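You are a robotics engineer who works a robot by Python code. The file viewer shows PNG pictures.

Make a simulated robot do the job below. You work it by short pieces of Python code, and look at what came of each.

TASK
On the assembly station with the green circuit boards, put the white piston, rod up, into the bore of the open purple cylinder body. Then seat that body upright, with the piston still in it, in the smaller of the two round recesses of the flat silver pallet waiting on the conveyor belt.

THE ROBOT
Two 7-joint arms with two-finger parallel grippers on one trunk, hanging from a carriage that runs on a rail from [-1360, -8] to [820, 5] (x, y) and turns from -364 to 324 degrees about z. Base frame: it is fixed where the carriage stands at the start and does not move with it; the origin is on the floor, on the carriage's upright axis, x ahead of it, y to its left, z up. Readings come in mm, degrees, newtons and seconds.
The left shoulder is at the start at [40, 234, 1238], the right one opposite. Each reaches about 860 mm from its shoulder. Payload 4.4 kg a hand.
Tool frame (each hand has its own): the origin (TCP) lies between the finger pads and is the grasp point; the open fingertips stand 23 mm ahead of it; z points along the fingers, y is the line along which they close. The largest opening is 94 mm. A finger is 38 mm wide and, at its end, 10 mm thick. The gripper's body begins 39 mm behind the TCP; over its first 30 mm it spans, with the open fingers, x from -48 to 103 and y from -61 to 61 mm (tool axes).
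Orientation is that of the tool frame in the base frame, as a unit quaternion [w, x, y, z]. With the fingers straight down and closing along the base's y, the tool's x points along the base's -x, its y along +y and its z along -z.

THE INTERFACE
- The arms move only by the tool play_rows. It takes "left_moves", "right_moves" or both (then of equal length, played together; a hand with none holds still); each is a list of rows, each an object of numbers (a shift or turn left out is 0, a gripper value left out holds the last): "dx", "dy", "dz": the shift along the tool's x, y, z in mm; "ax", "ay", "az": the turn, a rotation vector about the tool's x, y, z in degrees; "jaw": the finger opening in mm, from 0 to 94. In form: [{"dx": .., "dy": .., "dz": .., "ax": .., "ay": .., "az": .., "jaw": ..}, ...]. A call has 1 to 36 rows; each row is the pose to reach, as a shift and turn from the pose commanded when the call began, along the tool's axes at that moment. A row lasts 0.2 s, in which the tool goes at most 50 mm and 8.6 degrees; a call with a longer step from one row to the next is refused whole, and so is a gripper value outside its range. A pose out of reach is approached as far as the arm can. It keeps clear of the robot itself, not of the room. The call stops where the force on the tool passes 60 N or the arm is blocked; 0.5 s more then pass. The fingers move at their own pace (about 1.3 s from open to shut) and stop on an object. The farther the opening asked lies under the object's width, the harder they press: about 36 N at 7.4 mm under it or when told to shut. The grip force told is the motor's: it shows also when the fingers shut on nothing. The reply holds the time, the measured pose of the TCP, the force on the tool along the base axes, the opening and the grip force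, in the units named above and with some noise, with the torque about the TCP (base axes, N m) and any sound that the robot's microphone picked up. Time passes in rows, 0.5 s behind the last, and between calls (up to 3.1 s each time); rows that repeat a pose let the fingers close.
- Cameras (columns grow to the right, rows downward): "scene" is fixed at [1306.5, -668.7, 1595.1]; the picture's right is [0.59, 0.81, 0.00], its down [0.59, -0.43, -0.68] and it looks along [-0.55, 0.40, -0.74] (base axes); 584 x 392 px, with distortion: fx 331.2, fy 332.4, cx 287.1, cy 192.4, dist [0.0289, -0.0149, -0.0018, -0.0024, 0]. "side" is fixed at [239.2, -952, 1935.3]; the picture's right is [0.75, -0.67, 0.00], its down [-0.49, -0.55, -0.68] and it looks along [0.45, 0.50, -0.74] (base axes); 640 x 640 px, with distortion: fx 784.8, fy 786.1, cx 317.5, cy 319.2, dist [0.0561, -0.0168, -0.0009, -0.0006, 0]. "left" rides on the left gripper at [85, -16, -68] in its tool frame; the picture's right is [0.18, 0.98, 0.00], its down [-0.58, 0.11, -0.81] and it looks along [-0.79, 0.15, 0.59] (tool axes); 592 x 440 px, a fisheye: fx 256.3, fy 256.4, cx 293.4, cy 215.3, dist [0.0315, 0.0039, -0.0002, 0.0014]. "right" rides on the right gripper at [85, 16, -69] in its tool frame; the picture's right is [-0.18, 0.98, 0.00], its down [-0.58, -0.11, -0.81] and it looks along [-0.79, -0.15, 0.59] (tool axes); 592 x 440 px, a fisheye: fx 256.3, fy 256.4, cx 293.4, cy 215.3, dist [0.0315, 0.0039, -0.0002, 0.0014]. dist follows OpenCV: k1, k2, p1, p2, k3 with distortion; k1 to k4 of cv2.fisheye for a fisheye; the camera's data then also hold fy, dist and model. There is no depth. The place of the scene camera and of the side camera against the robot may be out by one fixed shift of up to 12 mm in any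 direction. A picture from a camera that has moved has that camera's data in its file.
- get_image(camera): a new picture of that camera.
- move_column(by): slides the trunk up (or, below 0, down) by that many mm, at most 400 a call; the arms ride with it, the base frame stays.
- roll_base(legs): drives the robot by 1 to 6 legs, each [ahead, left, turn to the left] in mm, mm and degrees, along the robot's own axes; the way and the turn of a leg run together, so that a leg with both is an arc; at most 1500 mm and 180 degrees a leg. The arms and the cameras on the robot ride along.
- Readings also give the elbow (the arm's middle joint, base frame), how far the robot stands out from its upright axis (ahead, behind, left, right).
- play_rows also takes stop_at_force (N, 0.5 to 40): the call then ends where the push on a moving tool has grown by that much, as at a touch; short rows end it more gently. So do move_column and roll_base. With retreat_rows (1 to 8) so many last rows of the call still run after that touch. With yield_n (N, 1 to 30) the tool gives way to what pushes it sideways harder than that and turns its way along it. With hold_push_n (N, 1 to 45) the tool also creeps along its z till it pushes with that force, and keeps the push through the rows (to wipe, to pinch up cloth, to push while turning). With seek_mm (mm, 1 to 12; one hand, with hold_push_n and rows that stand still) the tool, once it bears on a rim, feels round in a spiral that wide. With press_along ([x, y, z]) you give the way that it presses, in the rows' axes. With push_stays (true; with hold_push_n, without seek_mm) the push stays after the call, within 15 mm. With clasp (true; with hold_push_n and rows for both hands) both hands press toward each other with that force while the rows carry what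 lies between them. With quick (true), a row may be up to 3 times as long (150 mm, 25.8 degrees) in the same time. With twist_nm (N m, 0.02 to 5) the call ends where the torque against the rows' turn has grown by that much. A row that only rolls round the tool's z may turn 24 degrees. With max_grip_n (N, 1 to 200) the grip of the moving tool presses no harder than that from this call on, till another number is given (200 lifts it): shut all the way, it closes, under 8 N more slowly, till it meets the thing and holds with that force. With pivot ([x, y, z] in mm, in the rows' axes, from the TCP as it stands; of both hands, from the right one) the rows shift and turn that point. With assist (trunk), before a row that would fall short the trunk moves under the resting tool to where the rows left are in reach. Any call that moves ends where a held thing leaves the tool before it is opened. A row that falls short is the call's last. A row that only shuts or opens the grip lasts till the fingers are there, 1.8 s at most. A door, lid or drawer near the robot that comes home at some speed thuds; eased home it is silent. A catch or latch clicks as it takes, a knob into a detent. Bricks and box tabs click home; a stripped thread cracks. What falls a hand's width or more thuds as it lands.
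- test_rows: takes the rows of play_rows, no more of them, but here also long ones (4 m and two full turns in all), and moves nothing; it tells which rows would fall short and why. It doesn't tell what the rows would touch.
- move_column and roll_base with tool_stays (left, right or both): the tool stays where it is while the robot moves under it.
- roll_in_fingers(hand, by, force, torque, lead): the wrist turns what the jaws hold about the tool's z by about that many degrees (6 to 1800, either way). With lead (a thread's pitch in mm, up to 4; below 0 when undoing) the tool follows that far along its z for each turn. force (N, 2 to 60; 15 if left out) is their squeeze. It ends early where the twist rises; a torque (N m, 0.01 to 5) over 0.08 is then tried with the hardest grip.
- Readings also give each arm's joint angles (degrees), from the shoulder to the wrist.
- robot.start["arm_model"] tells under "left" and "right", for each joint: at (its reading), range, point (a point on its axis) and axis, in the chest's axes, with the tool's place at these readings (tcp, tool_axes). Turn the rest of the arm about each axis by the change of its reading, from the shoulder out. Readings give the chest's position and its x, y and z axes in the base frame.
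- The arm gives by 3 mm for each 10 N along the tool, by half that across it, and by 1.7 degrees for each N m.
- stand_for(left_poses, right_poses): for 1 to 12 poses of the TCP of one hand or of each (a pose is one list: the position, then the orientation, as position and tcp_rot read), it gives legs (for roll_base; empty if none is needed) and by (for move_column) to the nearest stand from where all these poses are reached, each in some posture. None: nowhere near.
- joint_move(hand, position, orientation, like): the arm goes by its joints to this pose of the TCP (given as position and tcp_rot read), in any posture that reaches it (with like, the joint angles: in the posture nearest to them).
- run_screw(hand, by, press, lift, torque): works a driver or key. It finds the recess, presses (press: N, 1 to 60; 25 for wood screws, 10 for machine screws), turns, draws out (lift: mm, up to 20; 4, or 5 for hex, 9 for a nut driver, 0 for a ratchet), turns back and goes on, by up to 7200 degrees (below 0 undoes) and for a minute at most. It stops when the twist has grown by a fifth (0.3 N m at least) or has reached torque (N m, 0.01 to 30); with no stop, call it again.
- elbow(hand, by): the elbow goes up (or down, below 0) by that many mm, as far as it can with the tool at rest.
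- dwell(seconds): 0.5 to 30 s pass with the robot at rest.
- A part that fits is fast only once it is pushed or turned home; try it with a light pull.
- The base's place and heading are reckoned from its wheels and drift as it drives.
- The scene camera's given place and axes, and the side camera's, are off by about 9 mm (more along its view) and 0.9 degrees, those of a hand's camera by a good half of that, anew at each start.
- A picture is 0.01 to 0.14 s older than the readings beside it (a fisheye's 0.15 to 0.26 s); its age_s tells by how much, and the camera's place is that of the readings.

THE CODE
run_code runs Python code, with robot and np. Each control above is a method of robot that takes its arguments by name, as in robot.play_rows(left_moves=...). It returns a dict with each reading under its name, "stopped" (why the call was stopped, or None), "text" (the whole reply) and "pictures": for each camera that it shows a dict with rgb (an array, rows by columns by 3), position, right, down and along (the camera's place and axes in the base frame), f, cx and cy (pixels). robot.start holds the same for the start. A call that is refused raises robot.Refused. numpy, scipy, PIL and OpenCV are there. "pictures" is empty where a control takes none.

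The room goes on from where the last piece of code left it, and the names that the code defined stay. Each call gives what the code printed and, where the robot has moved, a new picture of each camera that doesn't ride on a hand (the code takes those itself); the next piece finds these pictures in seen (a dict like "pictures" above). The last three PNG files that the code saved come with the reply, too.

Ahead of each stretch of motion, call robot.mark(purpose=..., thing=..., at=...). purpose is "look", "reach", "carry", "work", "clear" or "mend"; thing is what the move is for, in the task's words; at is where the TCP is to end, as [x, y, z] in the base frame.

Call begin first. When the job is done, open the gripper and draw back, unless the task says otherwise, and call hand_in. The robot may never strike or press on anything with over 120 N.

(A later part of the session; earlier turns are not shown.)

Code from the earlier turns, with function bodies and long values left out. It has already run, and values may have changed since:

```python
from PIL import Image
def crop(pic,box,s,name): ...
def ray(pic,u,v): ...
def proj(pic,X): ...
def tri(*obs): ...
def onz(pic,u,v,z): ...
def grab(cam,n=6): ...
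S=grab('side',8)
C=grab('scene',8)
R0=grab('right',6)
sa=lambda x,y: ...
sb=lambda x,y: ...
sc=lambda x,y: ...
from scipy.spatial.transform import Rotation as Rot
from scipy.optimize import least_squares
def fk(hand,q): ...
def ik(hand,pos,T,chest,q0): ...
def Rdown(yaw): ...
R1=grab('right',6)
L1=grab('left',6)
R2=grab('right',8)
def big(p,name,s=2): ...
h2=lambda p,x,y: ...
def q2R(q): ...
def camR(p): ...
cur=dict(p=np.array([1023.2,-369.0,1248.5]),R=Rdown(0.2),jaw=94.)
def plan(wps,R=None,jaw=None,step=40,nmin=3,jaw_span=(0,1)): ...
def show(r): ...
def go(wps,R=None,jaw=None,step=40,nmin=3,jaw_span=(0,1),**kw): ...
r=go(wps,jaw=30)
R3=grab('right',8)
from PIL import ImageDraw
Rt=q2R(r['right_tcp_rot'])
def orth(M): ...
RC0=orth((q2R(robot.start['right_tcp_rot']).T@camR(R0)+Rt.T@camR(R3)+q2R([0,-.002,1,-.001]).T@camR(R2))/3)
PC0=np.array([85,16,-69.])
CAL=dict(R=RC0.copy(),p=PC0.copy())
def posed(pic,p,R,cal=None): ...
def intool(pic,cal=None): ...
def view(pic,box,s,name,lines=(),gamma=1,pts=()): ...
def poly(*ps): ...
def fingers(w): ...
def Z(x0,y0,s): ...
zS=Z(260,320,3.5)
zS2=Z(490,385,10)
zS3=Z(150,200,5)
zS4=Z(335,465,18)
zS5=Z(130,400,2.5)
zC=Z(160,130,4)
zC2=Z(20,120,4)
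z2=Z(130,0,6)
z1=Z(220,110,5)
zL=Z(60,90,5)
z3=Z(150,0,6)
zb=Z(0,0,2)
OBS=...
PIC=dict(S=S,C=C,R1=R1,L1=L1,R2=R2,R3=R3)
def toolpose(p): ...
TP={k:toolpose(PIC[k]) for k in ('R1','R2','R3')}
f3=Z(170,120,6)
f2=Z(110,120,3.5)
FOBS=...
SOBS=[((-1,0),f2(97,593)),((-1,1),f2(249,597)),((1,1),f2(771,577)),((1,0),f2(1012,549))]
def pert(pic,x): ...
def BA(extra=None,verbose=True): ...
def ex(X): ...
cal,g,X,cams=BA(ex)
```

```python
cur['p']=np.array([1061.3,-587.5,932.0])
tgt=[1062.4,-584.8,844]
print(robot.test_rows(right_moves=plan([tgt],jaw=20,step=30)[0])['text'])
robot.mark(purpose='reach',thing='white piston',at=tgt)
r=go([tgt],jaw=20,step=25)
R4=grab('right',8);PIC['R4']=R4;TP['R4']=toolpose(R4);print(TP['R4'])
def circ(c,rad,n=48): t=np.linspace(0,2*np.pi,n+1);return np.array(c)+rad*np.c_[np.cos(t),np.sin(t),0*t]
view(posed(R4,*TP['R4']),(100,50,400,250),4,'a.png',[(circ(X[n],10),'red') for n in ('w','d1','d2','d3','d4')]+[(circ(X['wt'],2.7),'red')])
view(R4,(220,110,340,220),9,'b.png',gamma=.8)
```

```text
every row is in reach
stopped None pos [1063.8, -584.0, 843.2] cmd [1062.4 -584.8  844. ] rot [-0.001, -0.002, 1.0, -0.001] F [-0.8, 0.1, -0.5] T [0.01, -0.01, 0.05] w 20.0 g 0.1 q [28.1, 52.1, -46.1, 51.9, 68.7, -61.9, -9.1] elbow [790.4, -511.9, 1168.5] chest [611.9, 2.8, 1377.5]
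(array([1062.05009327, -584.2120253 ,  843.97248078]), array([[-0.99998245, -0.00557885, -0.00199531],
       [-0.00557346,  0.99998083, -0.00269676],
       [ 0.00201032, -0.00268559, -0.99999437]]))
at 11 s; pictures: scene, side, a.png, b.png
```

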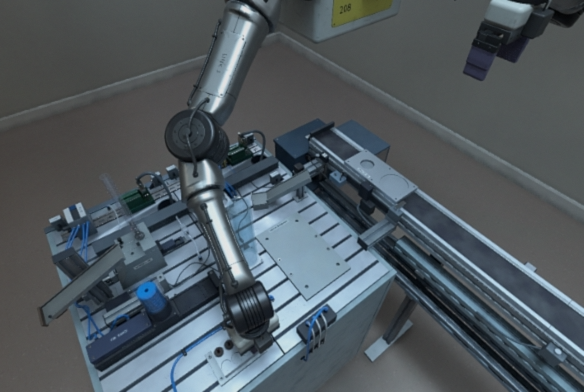

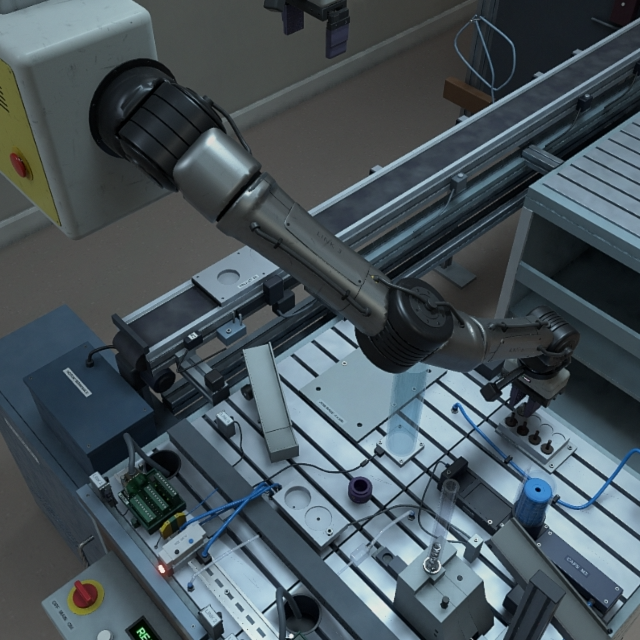

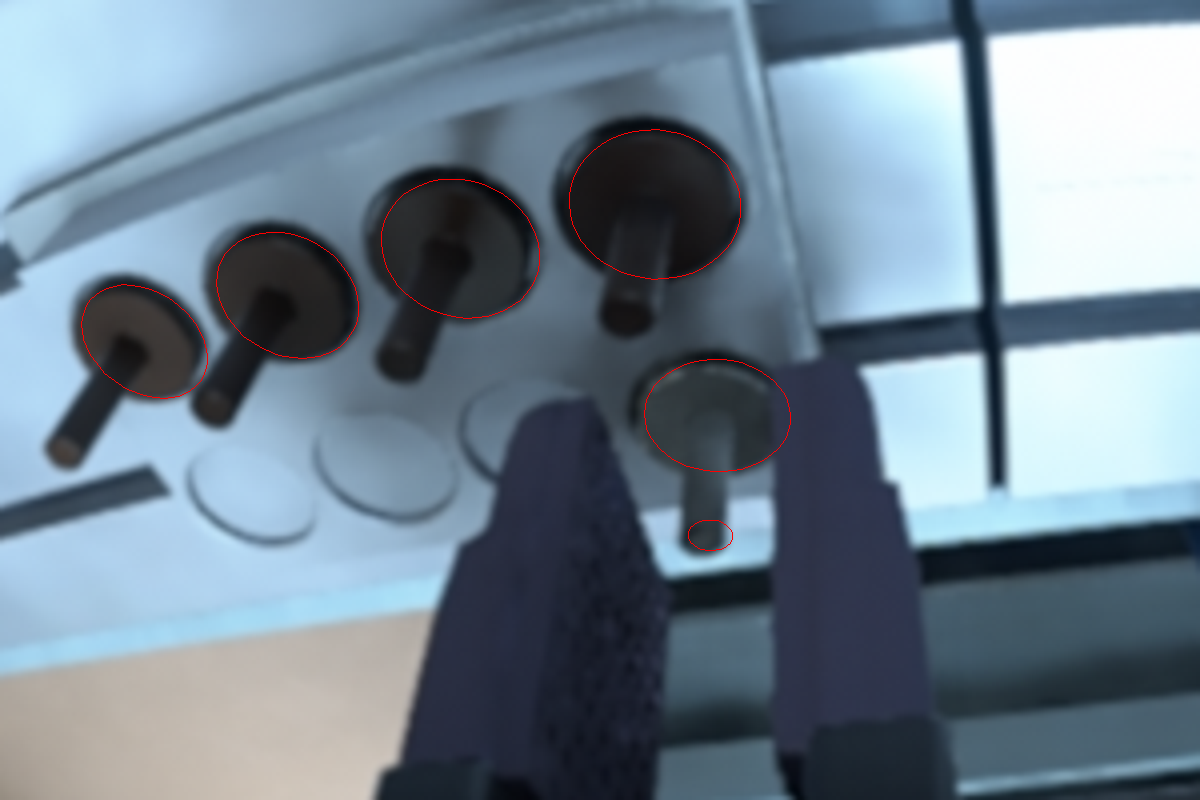

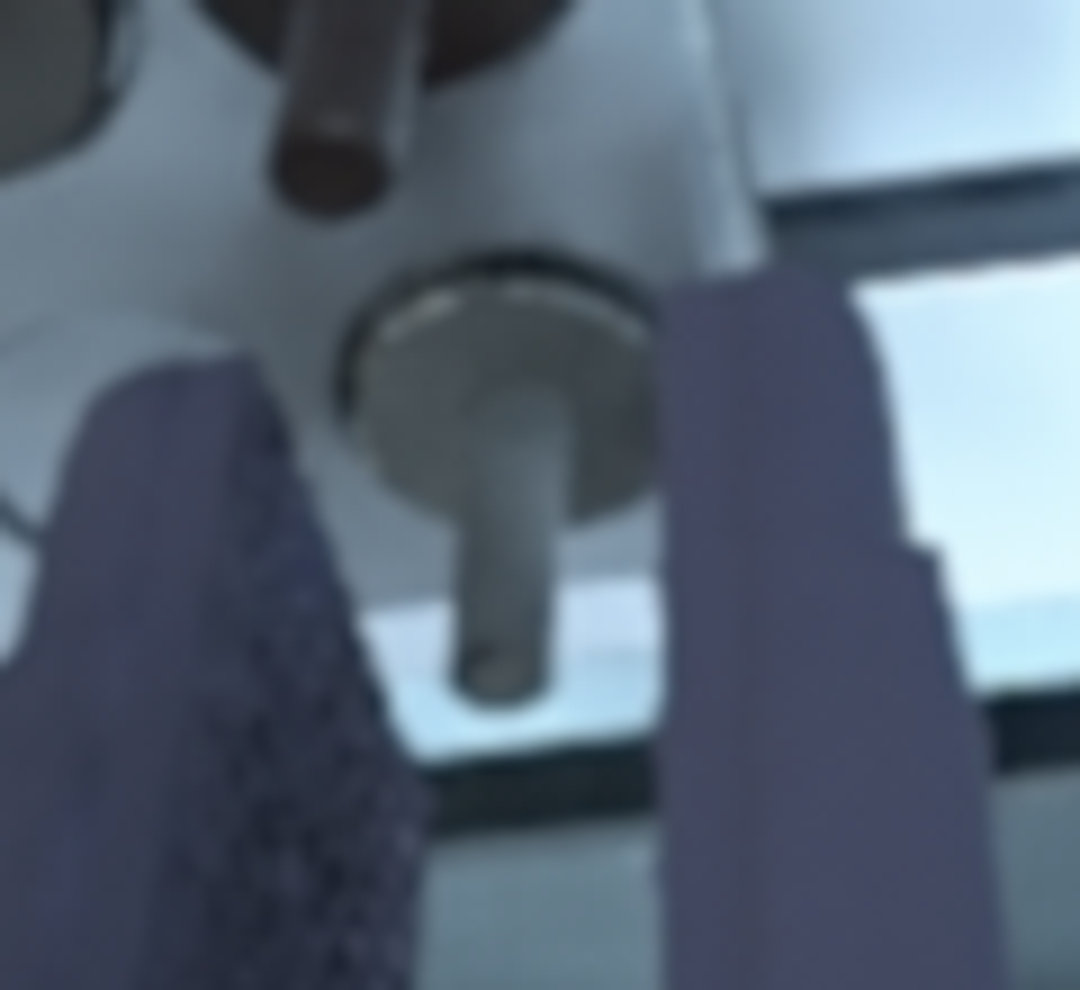

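```python
z4=Z(100,50,4);z4b=Z(220,110,9)
OBS['R4']=dict(w=z4b(521,406),wt=z4b(501,677),d3=z4(447,259),d2=z4(275,306),d4=z4(131,351),d3t=z4(399,361),d4t=z4(64,451),d2t=z4(213,408),d1t=z4(627,315))
OBS['R3'].update(d1t=z3(757,341))
for n in ('d2','d3','d4'): OBS['R4'].pop(n)
FOBS+= [((1,-1,20),z4b(252,353)),((1,1,20),z4b(664,288)),((-1,-1,20),z4b(432,790))]
cal,g,X,cams=BA(lambda X:np.r_[ex(X),(X['d1']-X['d1t'])[:2]/.3,[(X[n][2]-X['wt'][2])/.3 for n in ('d1t','d3t','d4t')]]);CAL.update(cal)
def totool(c,Xw): return CAL['p']+CAL['R']@camR(c).T@(Xw-c['position'])
print(totool(cams['R4'],X['w']),totool(cams['R4'],X['wt']))
view(intool(R4),(220,110,340,220),9,'b.png',fingers(20)+[(circ(totool(cams['R4'],X['w']),10),'lime'),(circ(totool(cams['R4'],X['wt']),2.7),'lime'),(poly([0,0,10],[0,0,40]),'cyan')],gamma=.8)
```

```text
cost 183.7367567626261 266 cal [ 1.94  7.06 -1.41 -0.08  0.33 -0.41] [0.85 0.41 1.23 0.11 0.17 0.17] g [-1.17  0.67  0.04 -9.24 -6.   -3.62 -2.02]
S [-2.42  4.09  1.1  -0.22 -0.22 -0.38] max big 0.64
C [  2.89  -2.9  -14.96  -0.57  -0.06   0.08] max big 0.58
R1 [ 0.52 -0.07 -1.    0.22  0.06  0.  ] max tube 0.33
L1 [ 0.44  0.09  0.4  -0.46 -0.16  0.  ] max h2 0.35
R2 [ 0.09  0.02  0.15 -0.01 -0.03  0.03] max w 0.42
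R3 [-0.17 -0.4   0.11 -0.01  0.02 -0.09] max d3t 0.97
R4 [ 0.02  0.37 -0.17 -0.04  0.02  0.11] max d3t 45.05
big [949.6 -31.8 876.7] [2.4 2.1 2.2]
body [ 746.  -499.7  801.7] [1.3 1.1 2. ]
d1 [1029.2 -585.6  806.2] [1.1 0.7 1.6]
d1t [1029.1 -585.6  828.6] [1.  0.6 1.6]
d2 [1029.6 -610.4  806.1] [1.1 0.7 1.6]
d3 [1029.8 -635.7  806.2] [1.1 0.8 1.6]
d3t [1029.9 -635.5  827.2] [1.1 0.8 1.9]
d4 [1029.9 -661.   806.2] [1.1 0.9 1.6]
d4t [1029.7 -661.   828.6] [1.1 0.9 1.6]
fx [ 652.1 -500.6  808.5] [1.5 1.3 2.2]
h1 [ 835.  -298.6  788.9] [1.5 1.1 1.7]
h2 [ 835.8 -405.8  788.7] [1.3 1.  1.8]
h3 [1016.9 -298.   788.9] [1.5 0.9 1.8]
h4 [1017.7 -405.8  789. ] [1.2 0.8 1.7]
p1 [799.  -70.  877.1] [1.9 1.5 2.1]
p2 [798.6   7.2 877.2] [2.2 1.8 2.2]
p3 [898.8 -70.6 877.1] [2.1 1.6 2.2]
p4 [898.2   7.  877.1] [2.2 1.7 2.2]
p5 [991.5 -69.7 877.1] [2.1 1.5 2.2]
p6 [991.2   7.5 877.1] [2.4 1.7 2.2]
rec [842.3 -32.  876.9] [2.1 1.6 2.2]
tube [ 860.8 -482.3 1017. ] [2.1 1.2 2.2]
w [1062.4 -585.3  806. ] [1.2 0.7 1.6]
wt [1062.4 -585.3  828.5] [1.2 0.7 1.6]
[-0.38169261 -1.32238038 37.78407553] [-0.33129199 -1.43611934 15.28363584]
at 11 s; pictures: b.png
```

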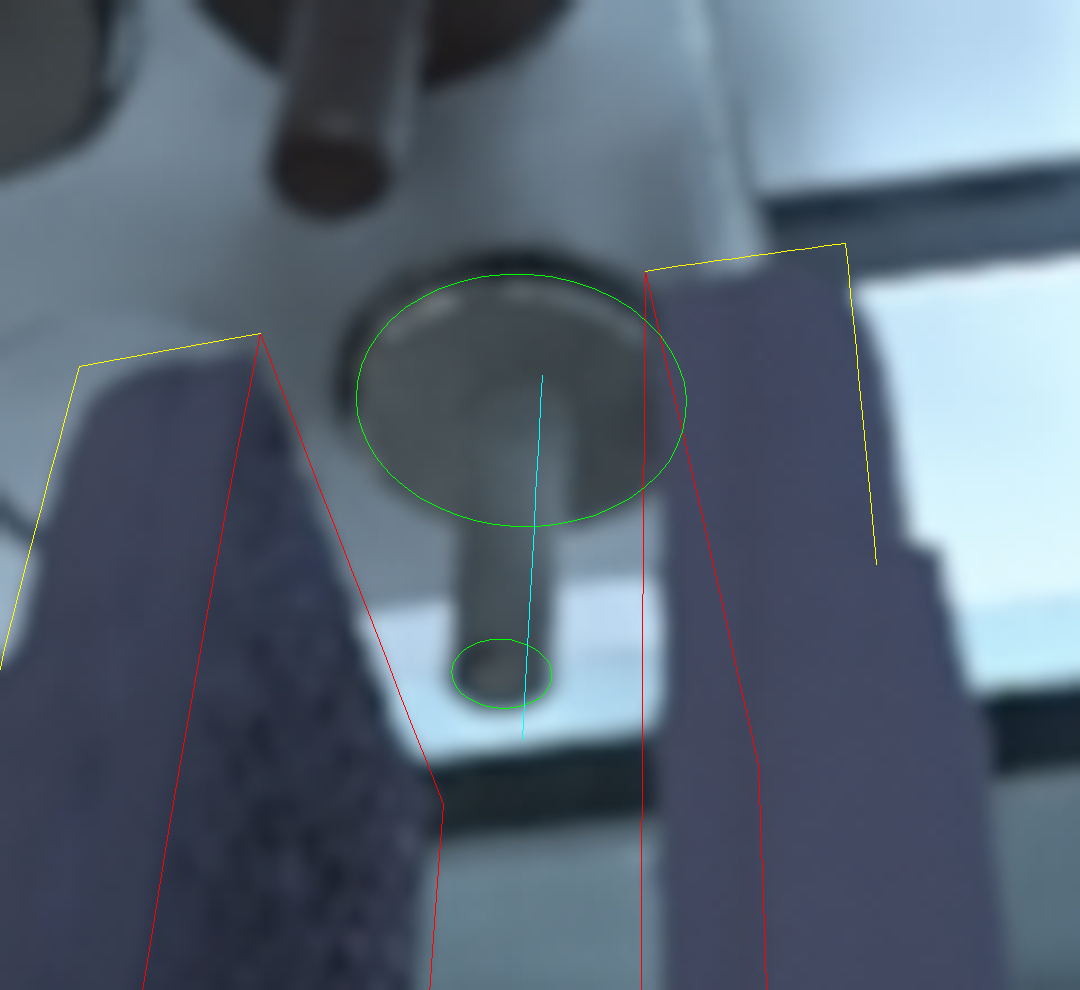

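```python
OBS['R4'].update(d3t=z4(213,408));OBS['R4'].pop('d2t')
tgt=cur['p']+[0.2,-1.4,0]
robot.mark(purpose='reach',thing='white piston',at=tgt.tolist())
r=go([tgt],jaw=0,nmin=5,max_grip_n=20)
R5=grab('right',8);PIC['R5']=R5;TP['R5']=toolpose(R5);print(TP['R5'][0])
view(intool(R5),(220,110,340,220),9,'b.png',[(circ([0,0,37.8],10),'lime')],gamma=.7)
```

```text
stopped None pos [1062.3, -586.5, 843.7] cmd [1062.6 -586.2  844. ] rot [-0.001, -0.002, 1.0, -0.001] F [-0.4, 0.4, -0.4] T [0.02, 0.03, 0.0] w 4.8 g 22.5 q [28.2, 52.0, -46.0, 51.4, 68.8, -61.9, -9.5] elbow [787.7, -510.9, 1167.7] chest [611.9, 2.8, 1377.5]
[1063.07817914 -585.60884199  843.18362624]
at 13 s; pictures: scene, side, b.png
```

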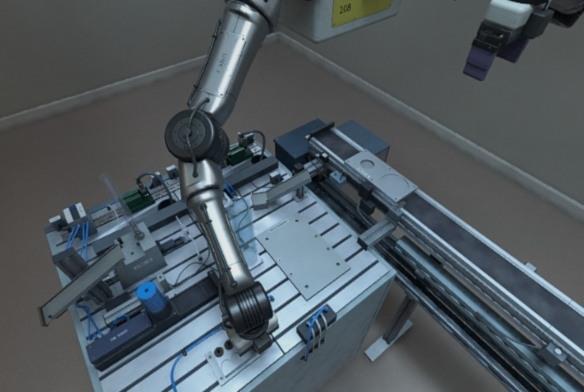

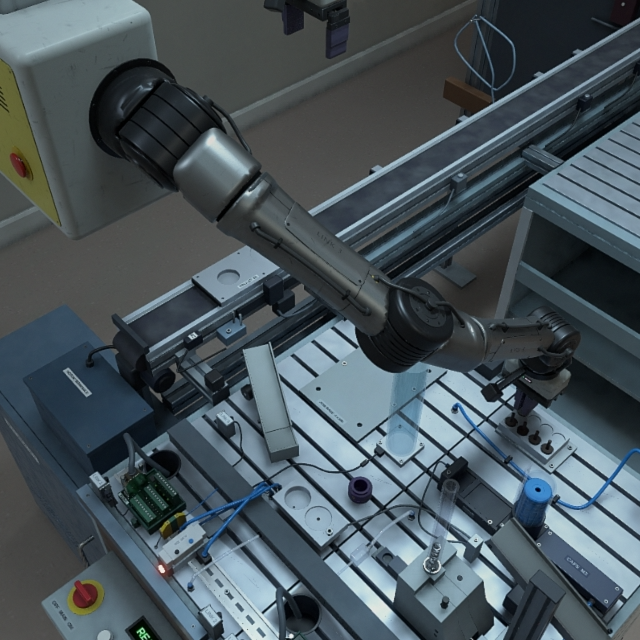

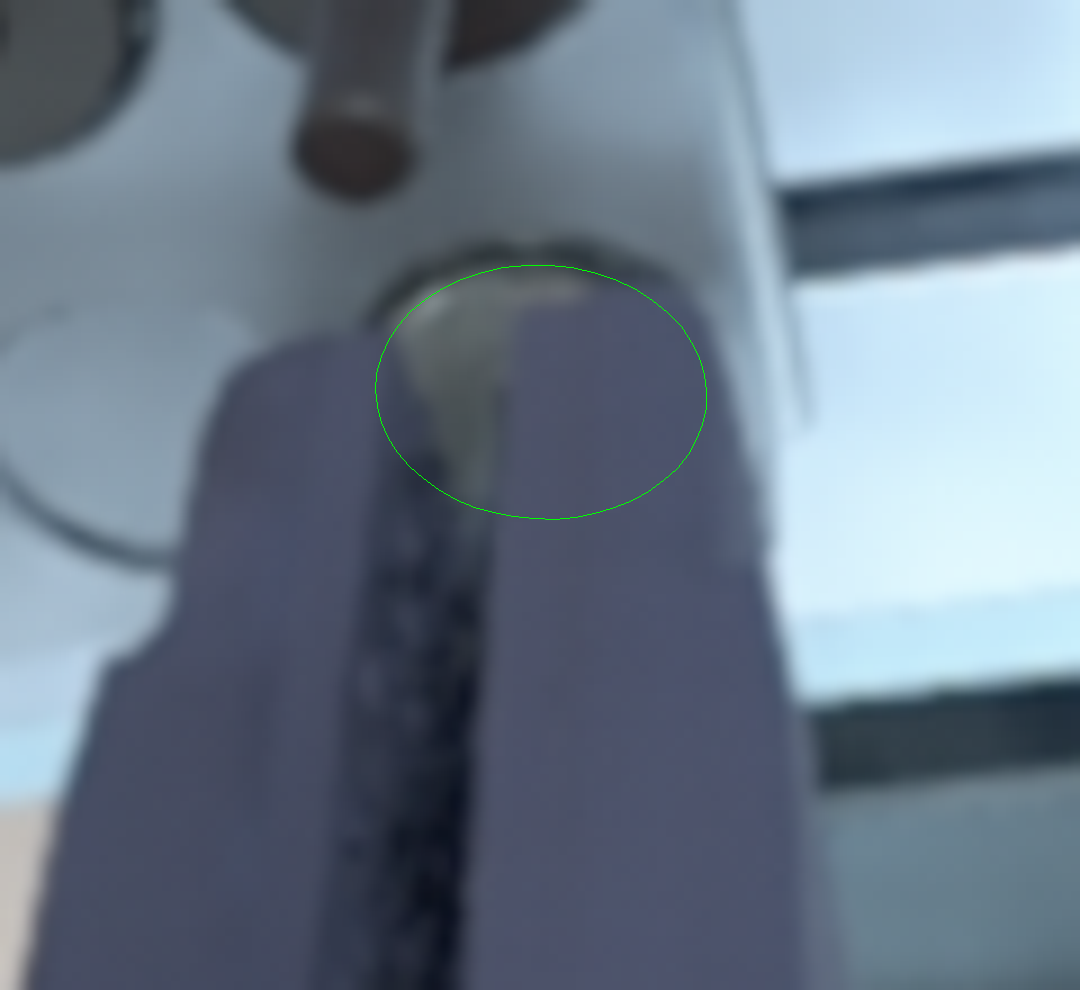

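```python
wps=[[1062.6,-586.2,875],[1030,-580,1010],[930,-562,1070],[805,-530,1070],[748,-501,1005],[746,-499.7,925]]
t=robot.test_rows(right_moves=plan(wps,step=42)[0])['text'];print(t)
if t.startswith('every'):
    robot.mark(purpose='carry',thing='white piston',at=wps[-1])
    r=go(wps,step=42)
    R6=grab('right',8);PIC['R6']=R6;TP['R6']=toolpose(R6);print(TP['R6'][0])
    big(R6,'a.png')
    view(posed(R6,*TP['R6']),(220,50,350,180),8,'b.png',[(circ(X['body'],11),'lime')],gamma=.7)
```

```text
every row is in reach
stopped None pos [745.9, -499.0, 923.6] cmd [ 746.  -499.7  925. ] rot [-0.001, -0.002, 1.0, -0.001] F [-0.2, 0.3, -0.3] T [0.04, -0.01, -0.01] w 4.8 g 21.6 q [14.1, 95.4, -86.6, 120.0, 37.1, -30.0, 56.9] elbow [653.9, -606.6, 1378.4] chest [612.2, 3.3, 1376.0]
[ 746.40921593 -499.45281389  922.40885557]
at 18 s; pictures: scene, side, a.png, b.png
```

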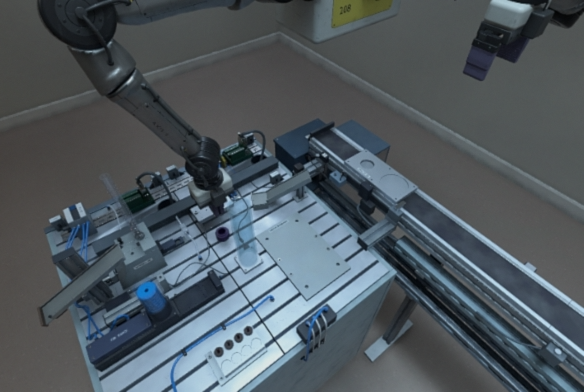

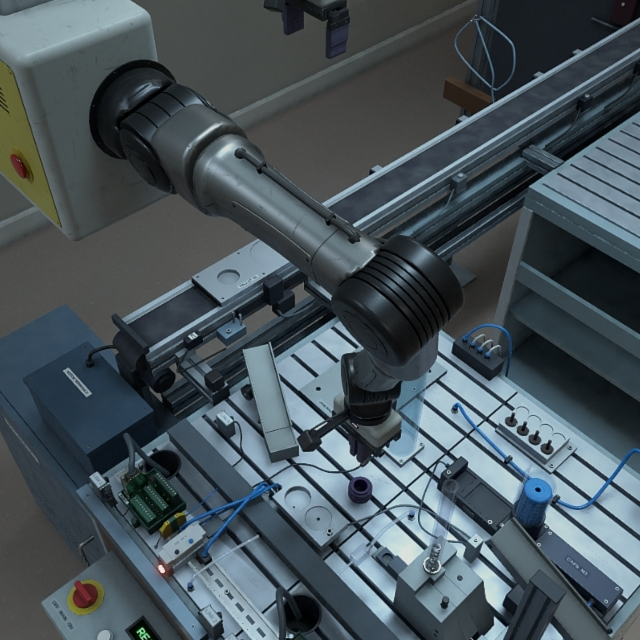

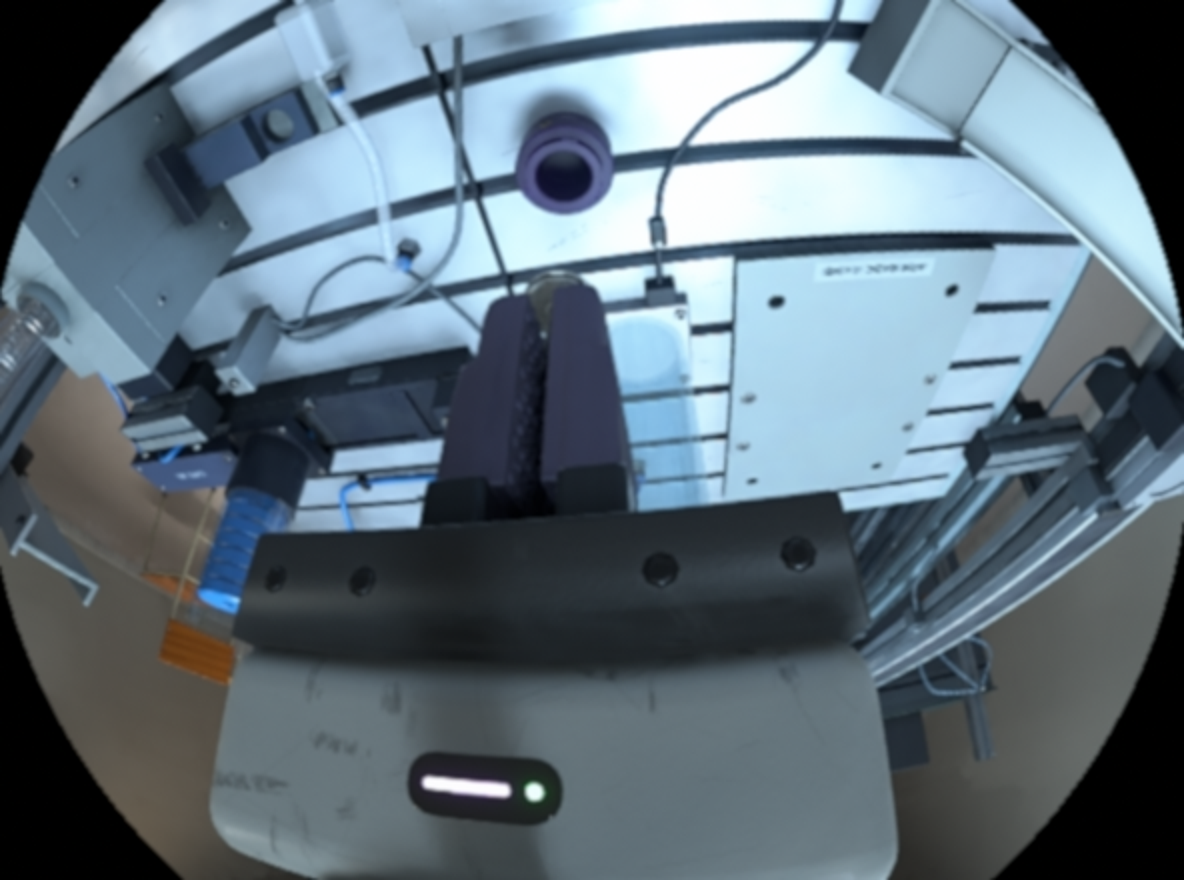

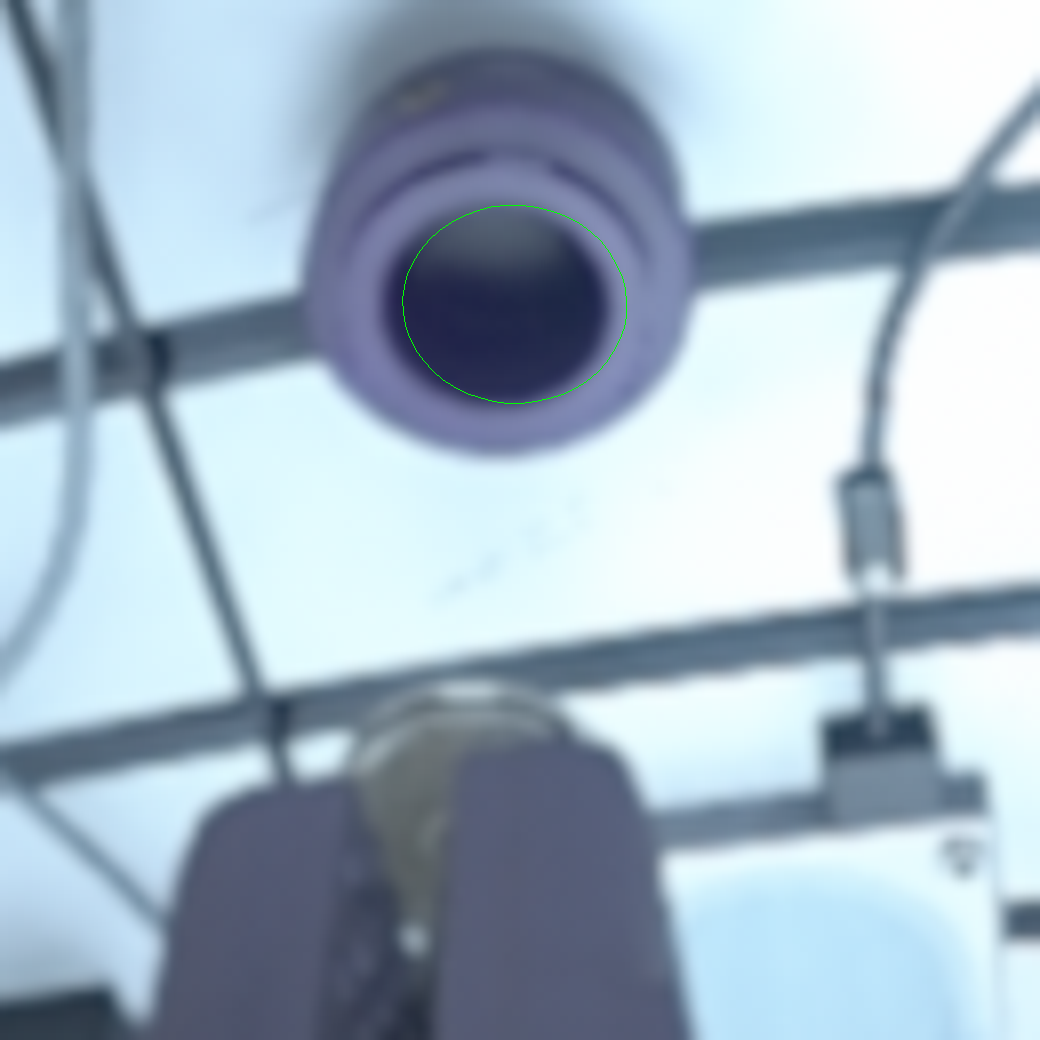

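```python
z6=Z(220,50,8)
def blob(pic,uv,rad=5):
    gI=pic['fl'].mean(2);uv=np.array(uv,float)
    for _ in range(4):
        yy,xx=np.mgrid[:gI.shape[0],:gI.shape[1]];d=np.hypot(xx-uv[0],yy-uv[1]);bg=np.median(gI[(d>rad)&(d<rad+1.5)]);w=np.clip(bg-gI,0,None)*(d<=rad);w=np.clip(w-.25*w.max(),0,None);uv=np.array([(w*xx).sum(),(w*yy).sum()])/w.sum()
    return uv
OBS['R6']=dict(body=z6(497,308),h1=blob(R6,zb(951,290),6),h2=blob(R6,zb(776,301),6),h3=blob(R6,zb(876,465),4),h4=blob(R6,zb(752,481),4))
EX=lambda X:np.r_[ex(X),(X['d1']-X['d1t'])[:2]/.3,[(X[n][2]-X['wt'][2])/.3 for n in ('d1t','d3t','d4t')]]
cal,g,X,cams=BA(EX);CAL.update(cal)
wT=totool(cams['R4'],X['w']);print('piston in tool',wT,'body in tool',totool(cams['R6'],X['body']))
B=X['body']
view(cams['R6'],(245,45,320,120),13,'a.png',[(circ(B,11),'lime'),(circ(B,15),'lime'),(circ(B-[0,0,4],19.5),'red'),(circ(B-[0,0,22],19.5),'yellow'),(circ(B-[0,0,20],11),'cyan')],gamma=.7)
view(intool(R6),(255,125,305,175),18,'b.png',[(circ([wT[0],0,wT[2]],10),'lime'),(circ([wT[0],0,wT[2]+4],10),'red')],gamma=.7)
S6=grab('side',8);C6=grab('scene',8)
def withpic(cam,p): q=dict(cam);q['fl']=p['fl'];q['rgb']=p['rgb'];return q
view(withpic(cams['C'],C6),(195,190,250,250),16,'c.png',gamma=.7)
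```

```text
cost 25.407613353231554 282 cal [ 1.92  7.03 -1.51 -0.08  0.36 -0.44] [0.84 0.38 1.22 0.1  0.14 0.14] g [-1.17  0.67  0.   -9.28 -5.99 -3.62 -2.08]
S [-0.62  2.47 -0.07 -0.24 -0.22 -0.2 ] max big 0.64
C [  1.13  -0.76 -13.94  -0.69  -0.19   0.21] max big 0.58
R1 [ 0.41 -0.77 -1.13  0.11  0.06  0.06] max tube 0.44
L1 [ 0.14 -0.37 -0.12 -0.61 -0.09  0.1 ] max h2 0.34
R2 [ 0.01 -0.01  0.17 -0.03 -0.01  0.05] max w 0.41
R3 [-0.33 -0.5   0.16 -0.04  0.04 -0.04] max d1t 0.49
R4 [ 0.16  0.15 -0.64 -0.03 -0.    0.09] max d4t 0.21
R6 [ 0.08  0.37  0.27  0.06 -0.02 -0.06] max h4 0.19
big [948.1 -32.5 876. ] [2.2 2.  2.1]
body [ 745.9 -500.9  801.9] [1.1 0.7 1.8]
d1 [1028.9 -585.8  806.4] [1.  0.6 1.6]
d1t [1028.9 -585.6  828.8] [1.  0.6 1.6]
d2 [1029.3 -610.6  806.4] [1.  0.7 1.6]
d3 [1029.4 -635.9  806.5] [1.  0.7 1.6]
d3t [1029.3 -635.9  828.7] [1.  0.7 1.5]
d4 [1029.7 -661.1  806.5] [1.  0.8 1.6]
d4t [1029.6 -661.1  828.7] [1.  0.8 1.5]
fx [ 652.1 -501.9  808.2] [1.2 1.  2.1]
h1 [ 834.3 -299.6  788.5] [1.2 0.9 1.6]
h2 [ 835.4 -406.8  788.3] [1.1 0.7 1.6]
h3 [1016.2 -298.2  788.6] [1.4 0.8 1.6]
h4 [1017.2 -405.9  788.6] [1.2 0.7 1.5]
p1 [797.8 -71.1 876.3] [1.6 1.3 2. ]
p2 [797.1   6.1 876.5] [1.9 1.6 2.1]
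p3 [897.5 -71.3 876.4] [1.8 1.4 2. ]
p4 [896.7   6.2 876.4] [1.9 1.5 2. ]
p5 [990.  -70.2 876.4] [1.8 1.4 2. ]
p6 [989.5   6.9 876.4] [2.  1.6 2.1]
rec [840.9 -32.9 876.1] [1.8 1.4 2. ]
tube [ 860.6 -482.9 1016.5] [2.  1.2 2.3]
w [1062.  -585.4  806.3] [1.1 0.6 1.6]
wt [1062.  -585.4  828.7] [1.1 0.6 1.5]
piston in tool [ 0.18031663 -1.19149585 37.05178593] body in tool [  0.27048422  -1.56542193 120.78025932]
at 18 s; pictures: a.png, b.png, c.png
```

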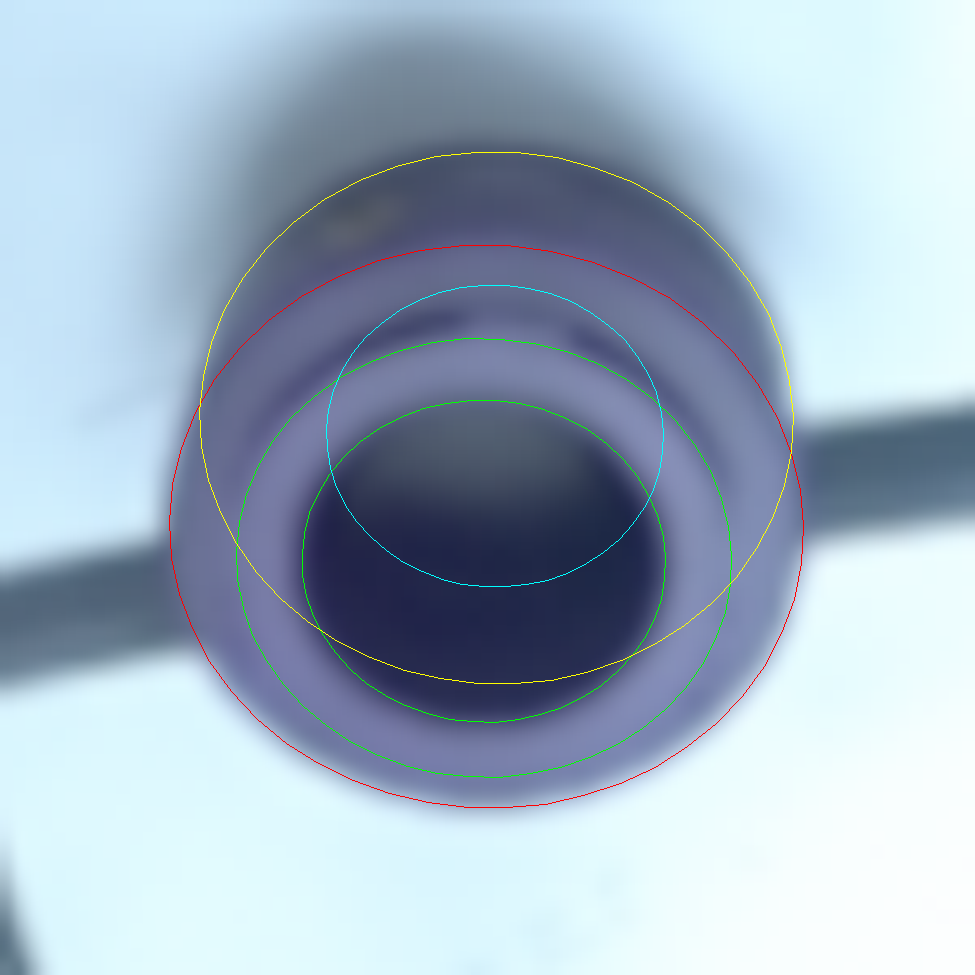

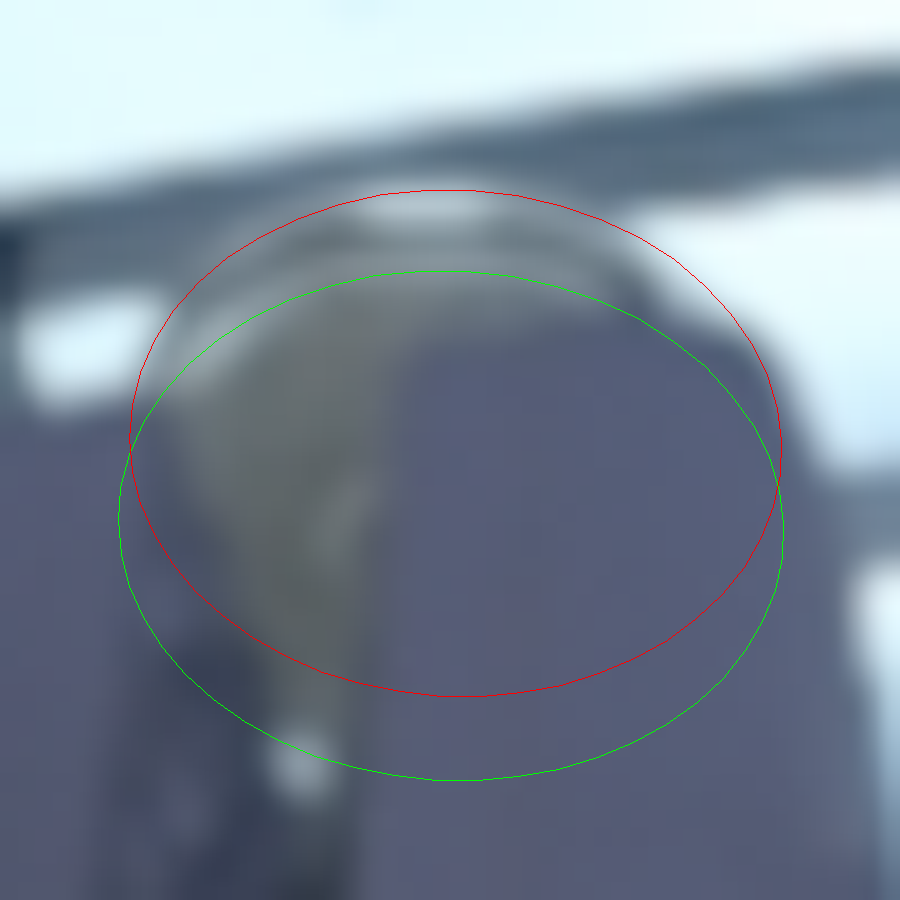

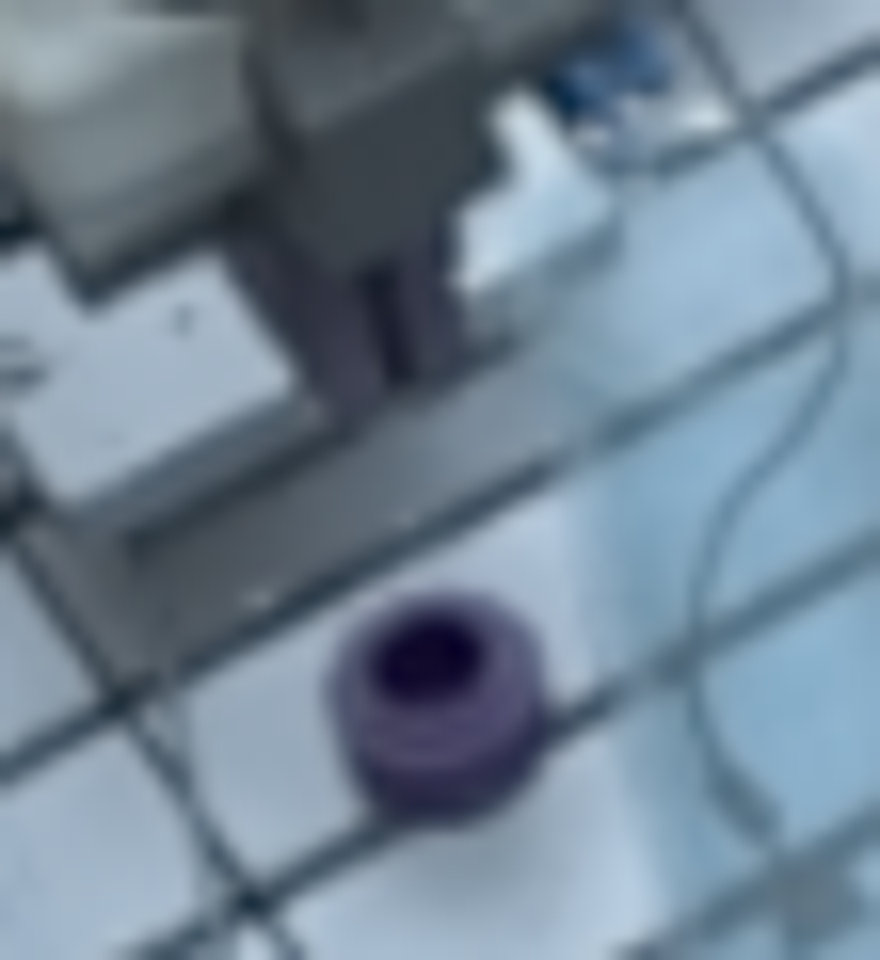

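```python
cS=[zS(310,716),zS(380,688),zS(450,658),zS(520,648),zS(590,672),zS(660,712)]
cR=np.concatenate([np.linspace(zb(*a),zb(*b),20) for a,b in zip([(458,40),(458,130),(460,200),(450,255),(420,290),(360,320)],[(458,130),(460,200),(450,255),(420,290),(360,320),(300,333)])])
for u in cS: print(min([tri((cams['S'],*u),(cams['R6'],*v)) for v in cR],key=lambda t:t[1][0]))
tgt=cur['p']+cur['R']@[0.1,-1.5,62]
robot.mark(purpose='carry',thing='white piston',at=tgt.tolist())
r=go([tgt],step=22)
R7=grab('right',8);PIC['R7']=R7;TP['R7']=toolpose(R7);print(TP['R7'][0])
view(posed(R7,*TP['R7']),(235,80,325,170),11,'a.png',[(circ(B,11),'lime'),(circ(B,15),'lime'),(circ(B-[0,0,4],19.5),'red'),(circ(B-[0,0,22],19.5),'yellow')],gamma=.7)
view(R7,(235,80,325,170),11,'b.png',gamma=.7);big(R7,'c.png')
```

```text
(array([ 690.3, -531.6,  783.7]), [0.2, 0.2])
(array([ 725. , -542.5,  782.2]), [0.1, 0.1])
(array([ 759.8, -553.6,  783.2]), [0.2, 0.2])
(array([ 787.6, -571.9,  783.7]), [0.1, 0.1])
(array([ 810.1, -597.5,  768.8]), [0.1, 0.1])
(array([ 827.1, -628.6,  752.7]), [0.0, 0.0])
stopped None pos [746.9, -501.4, 860.8] cmd [ 745.9 -501.2  863. ] rot [-0.001, -0.002, 1.0, -0.001] F [-0.2, -0.5, 0.5] T [0.04, 0.02, 0.03] w 4.8 g 22.1 q [12.5, 86.5, -87.5, 110.2, 33.6, -27.9, 59.3] elbow [666.3, -602.5, 1322.7] chest [612.2, 3.3, 1376.0]
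[ 746.00471976 -500.94084668  862.99212346]
at 20 s; pictures: scene, side, a.png, b.png, c.png
```

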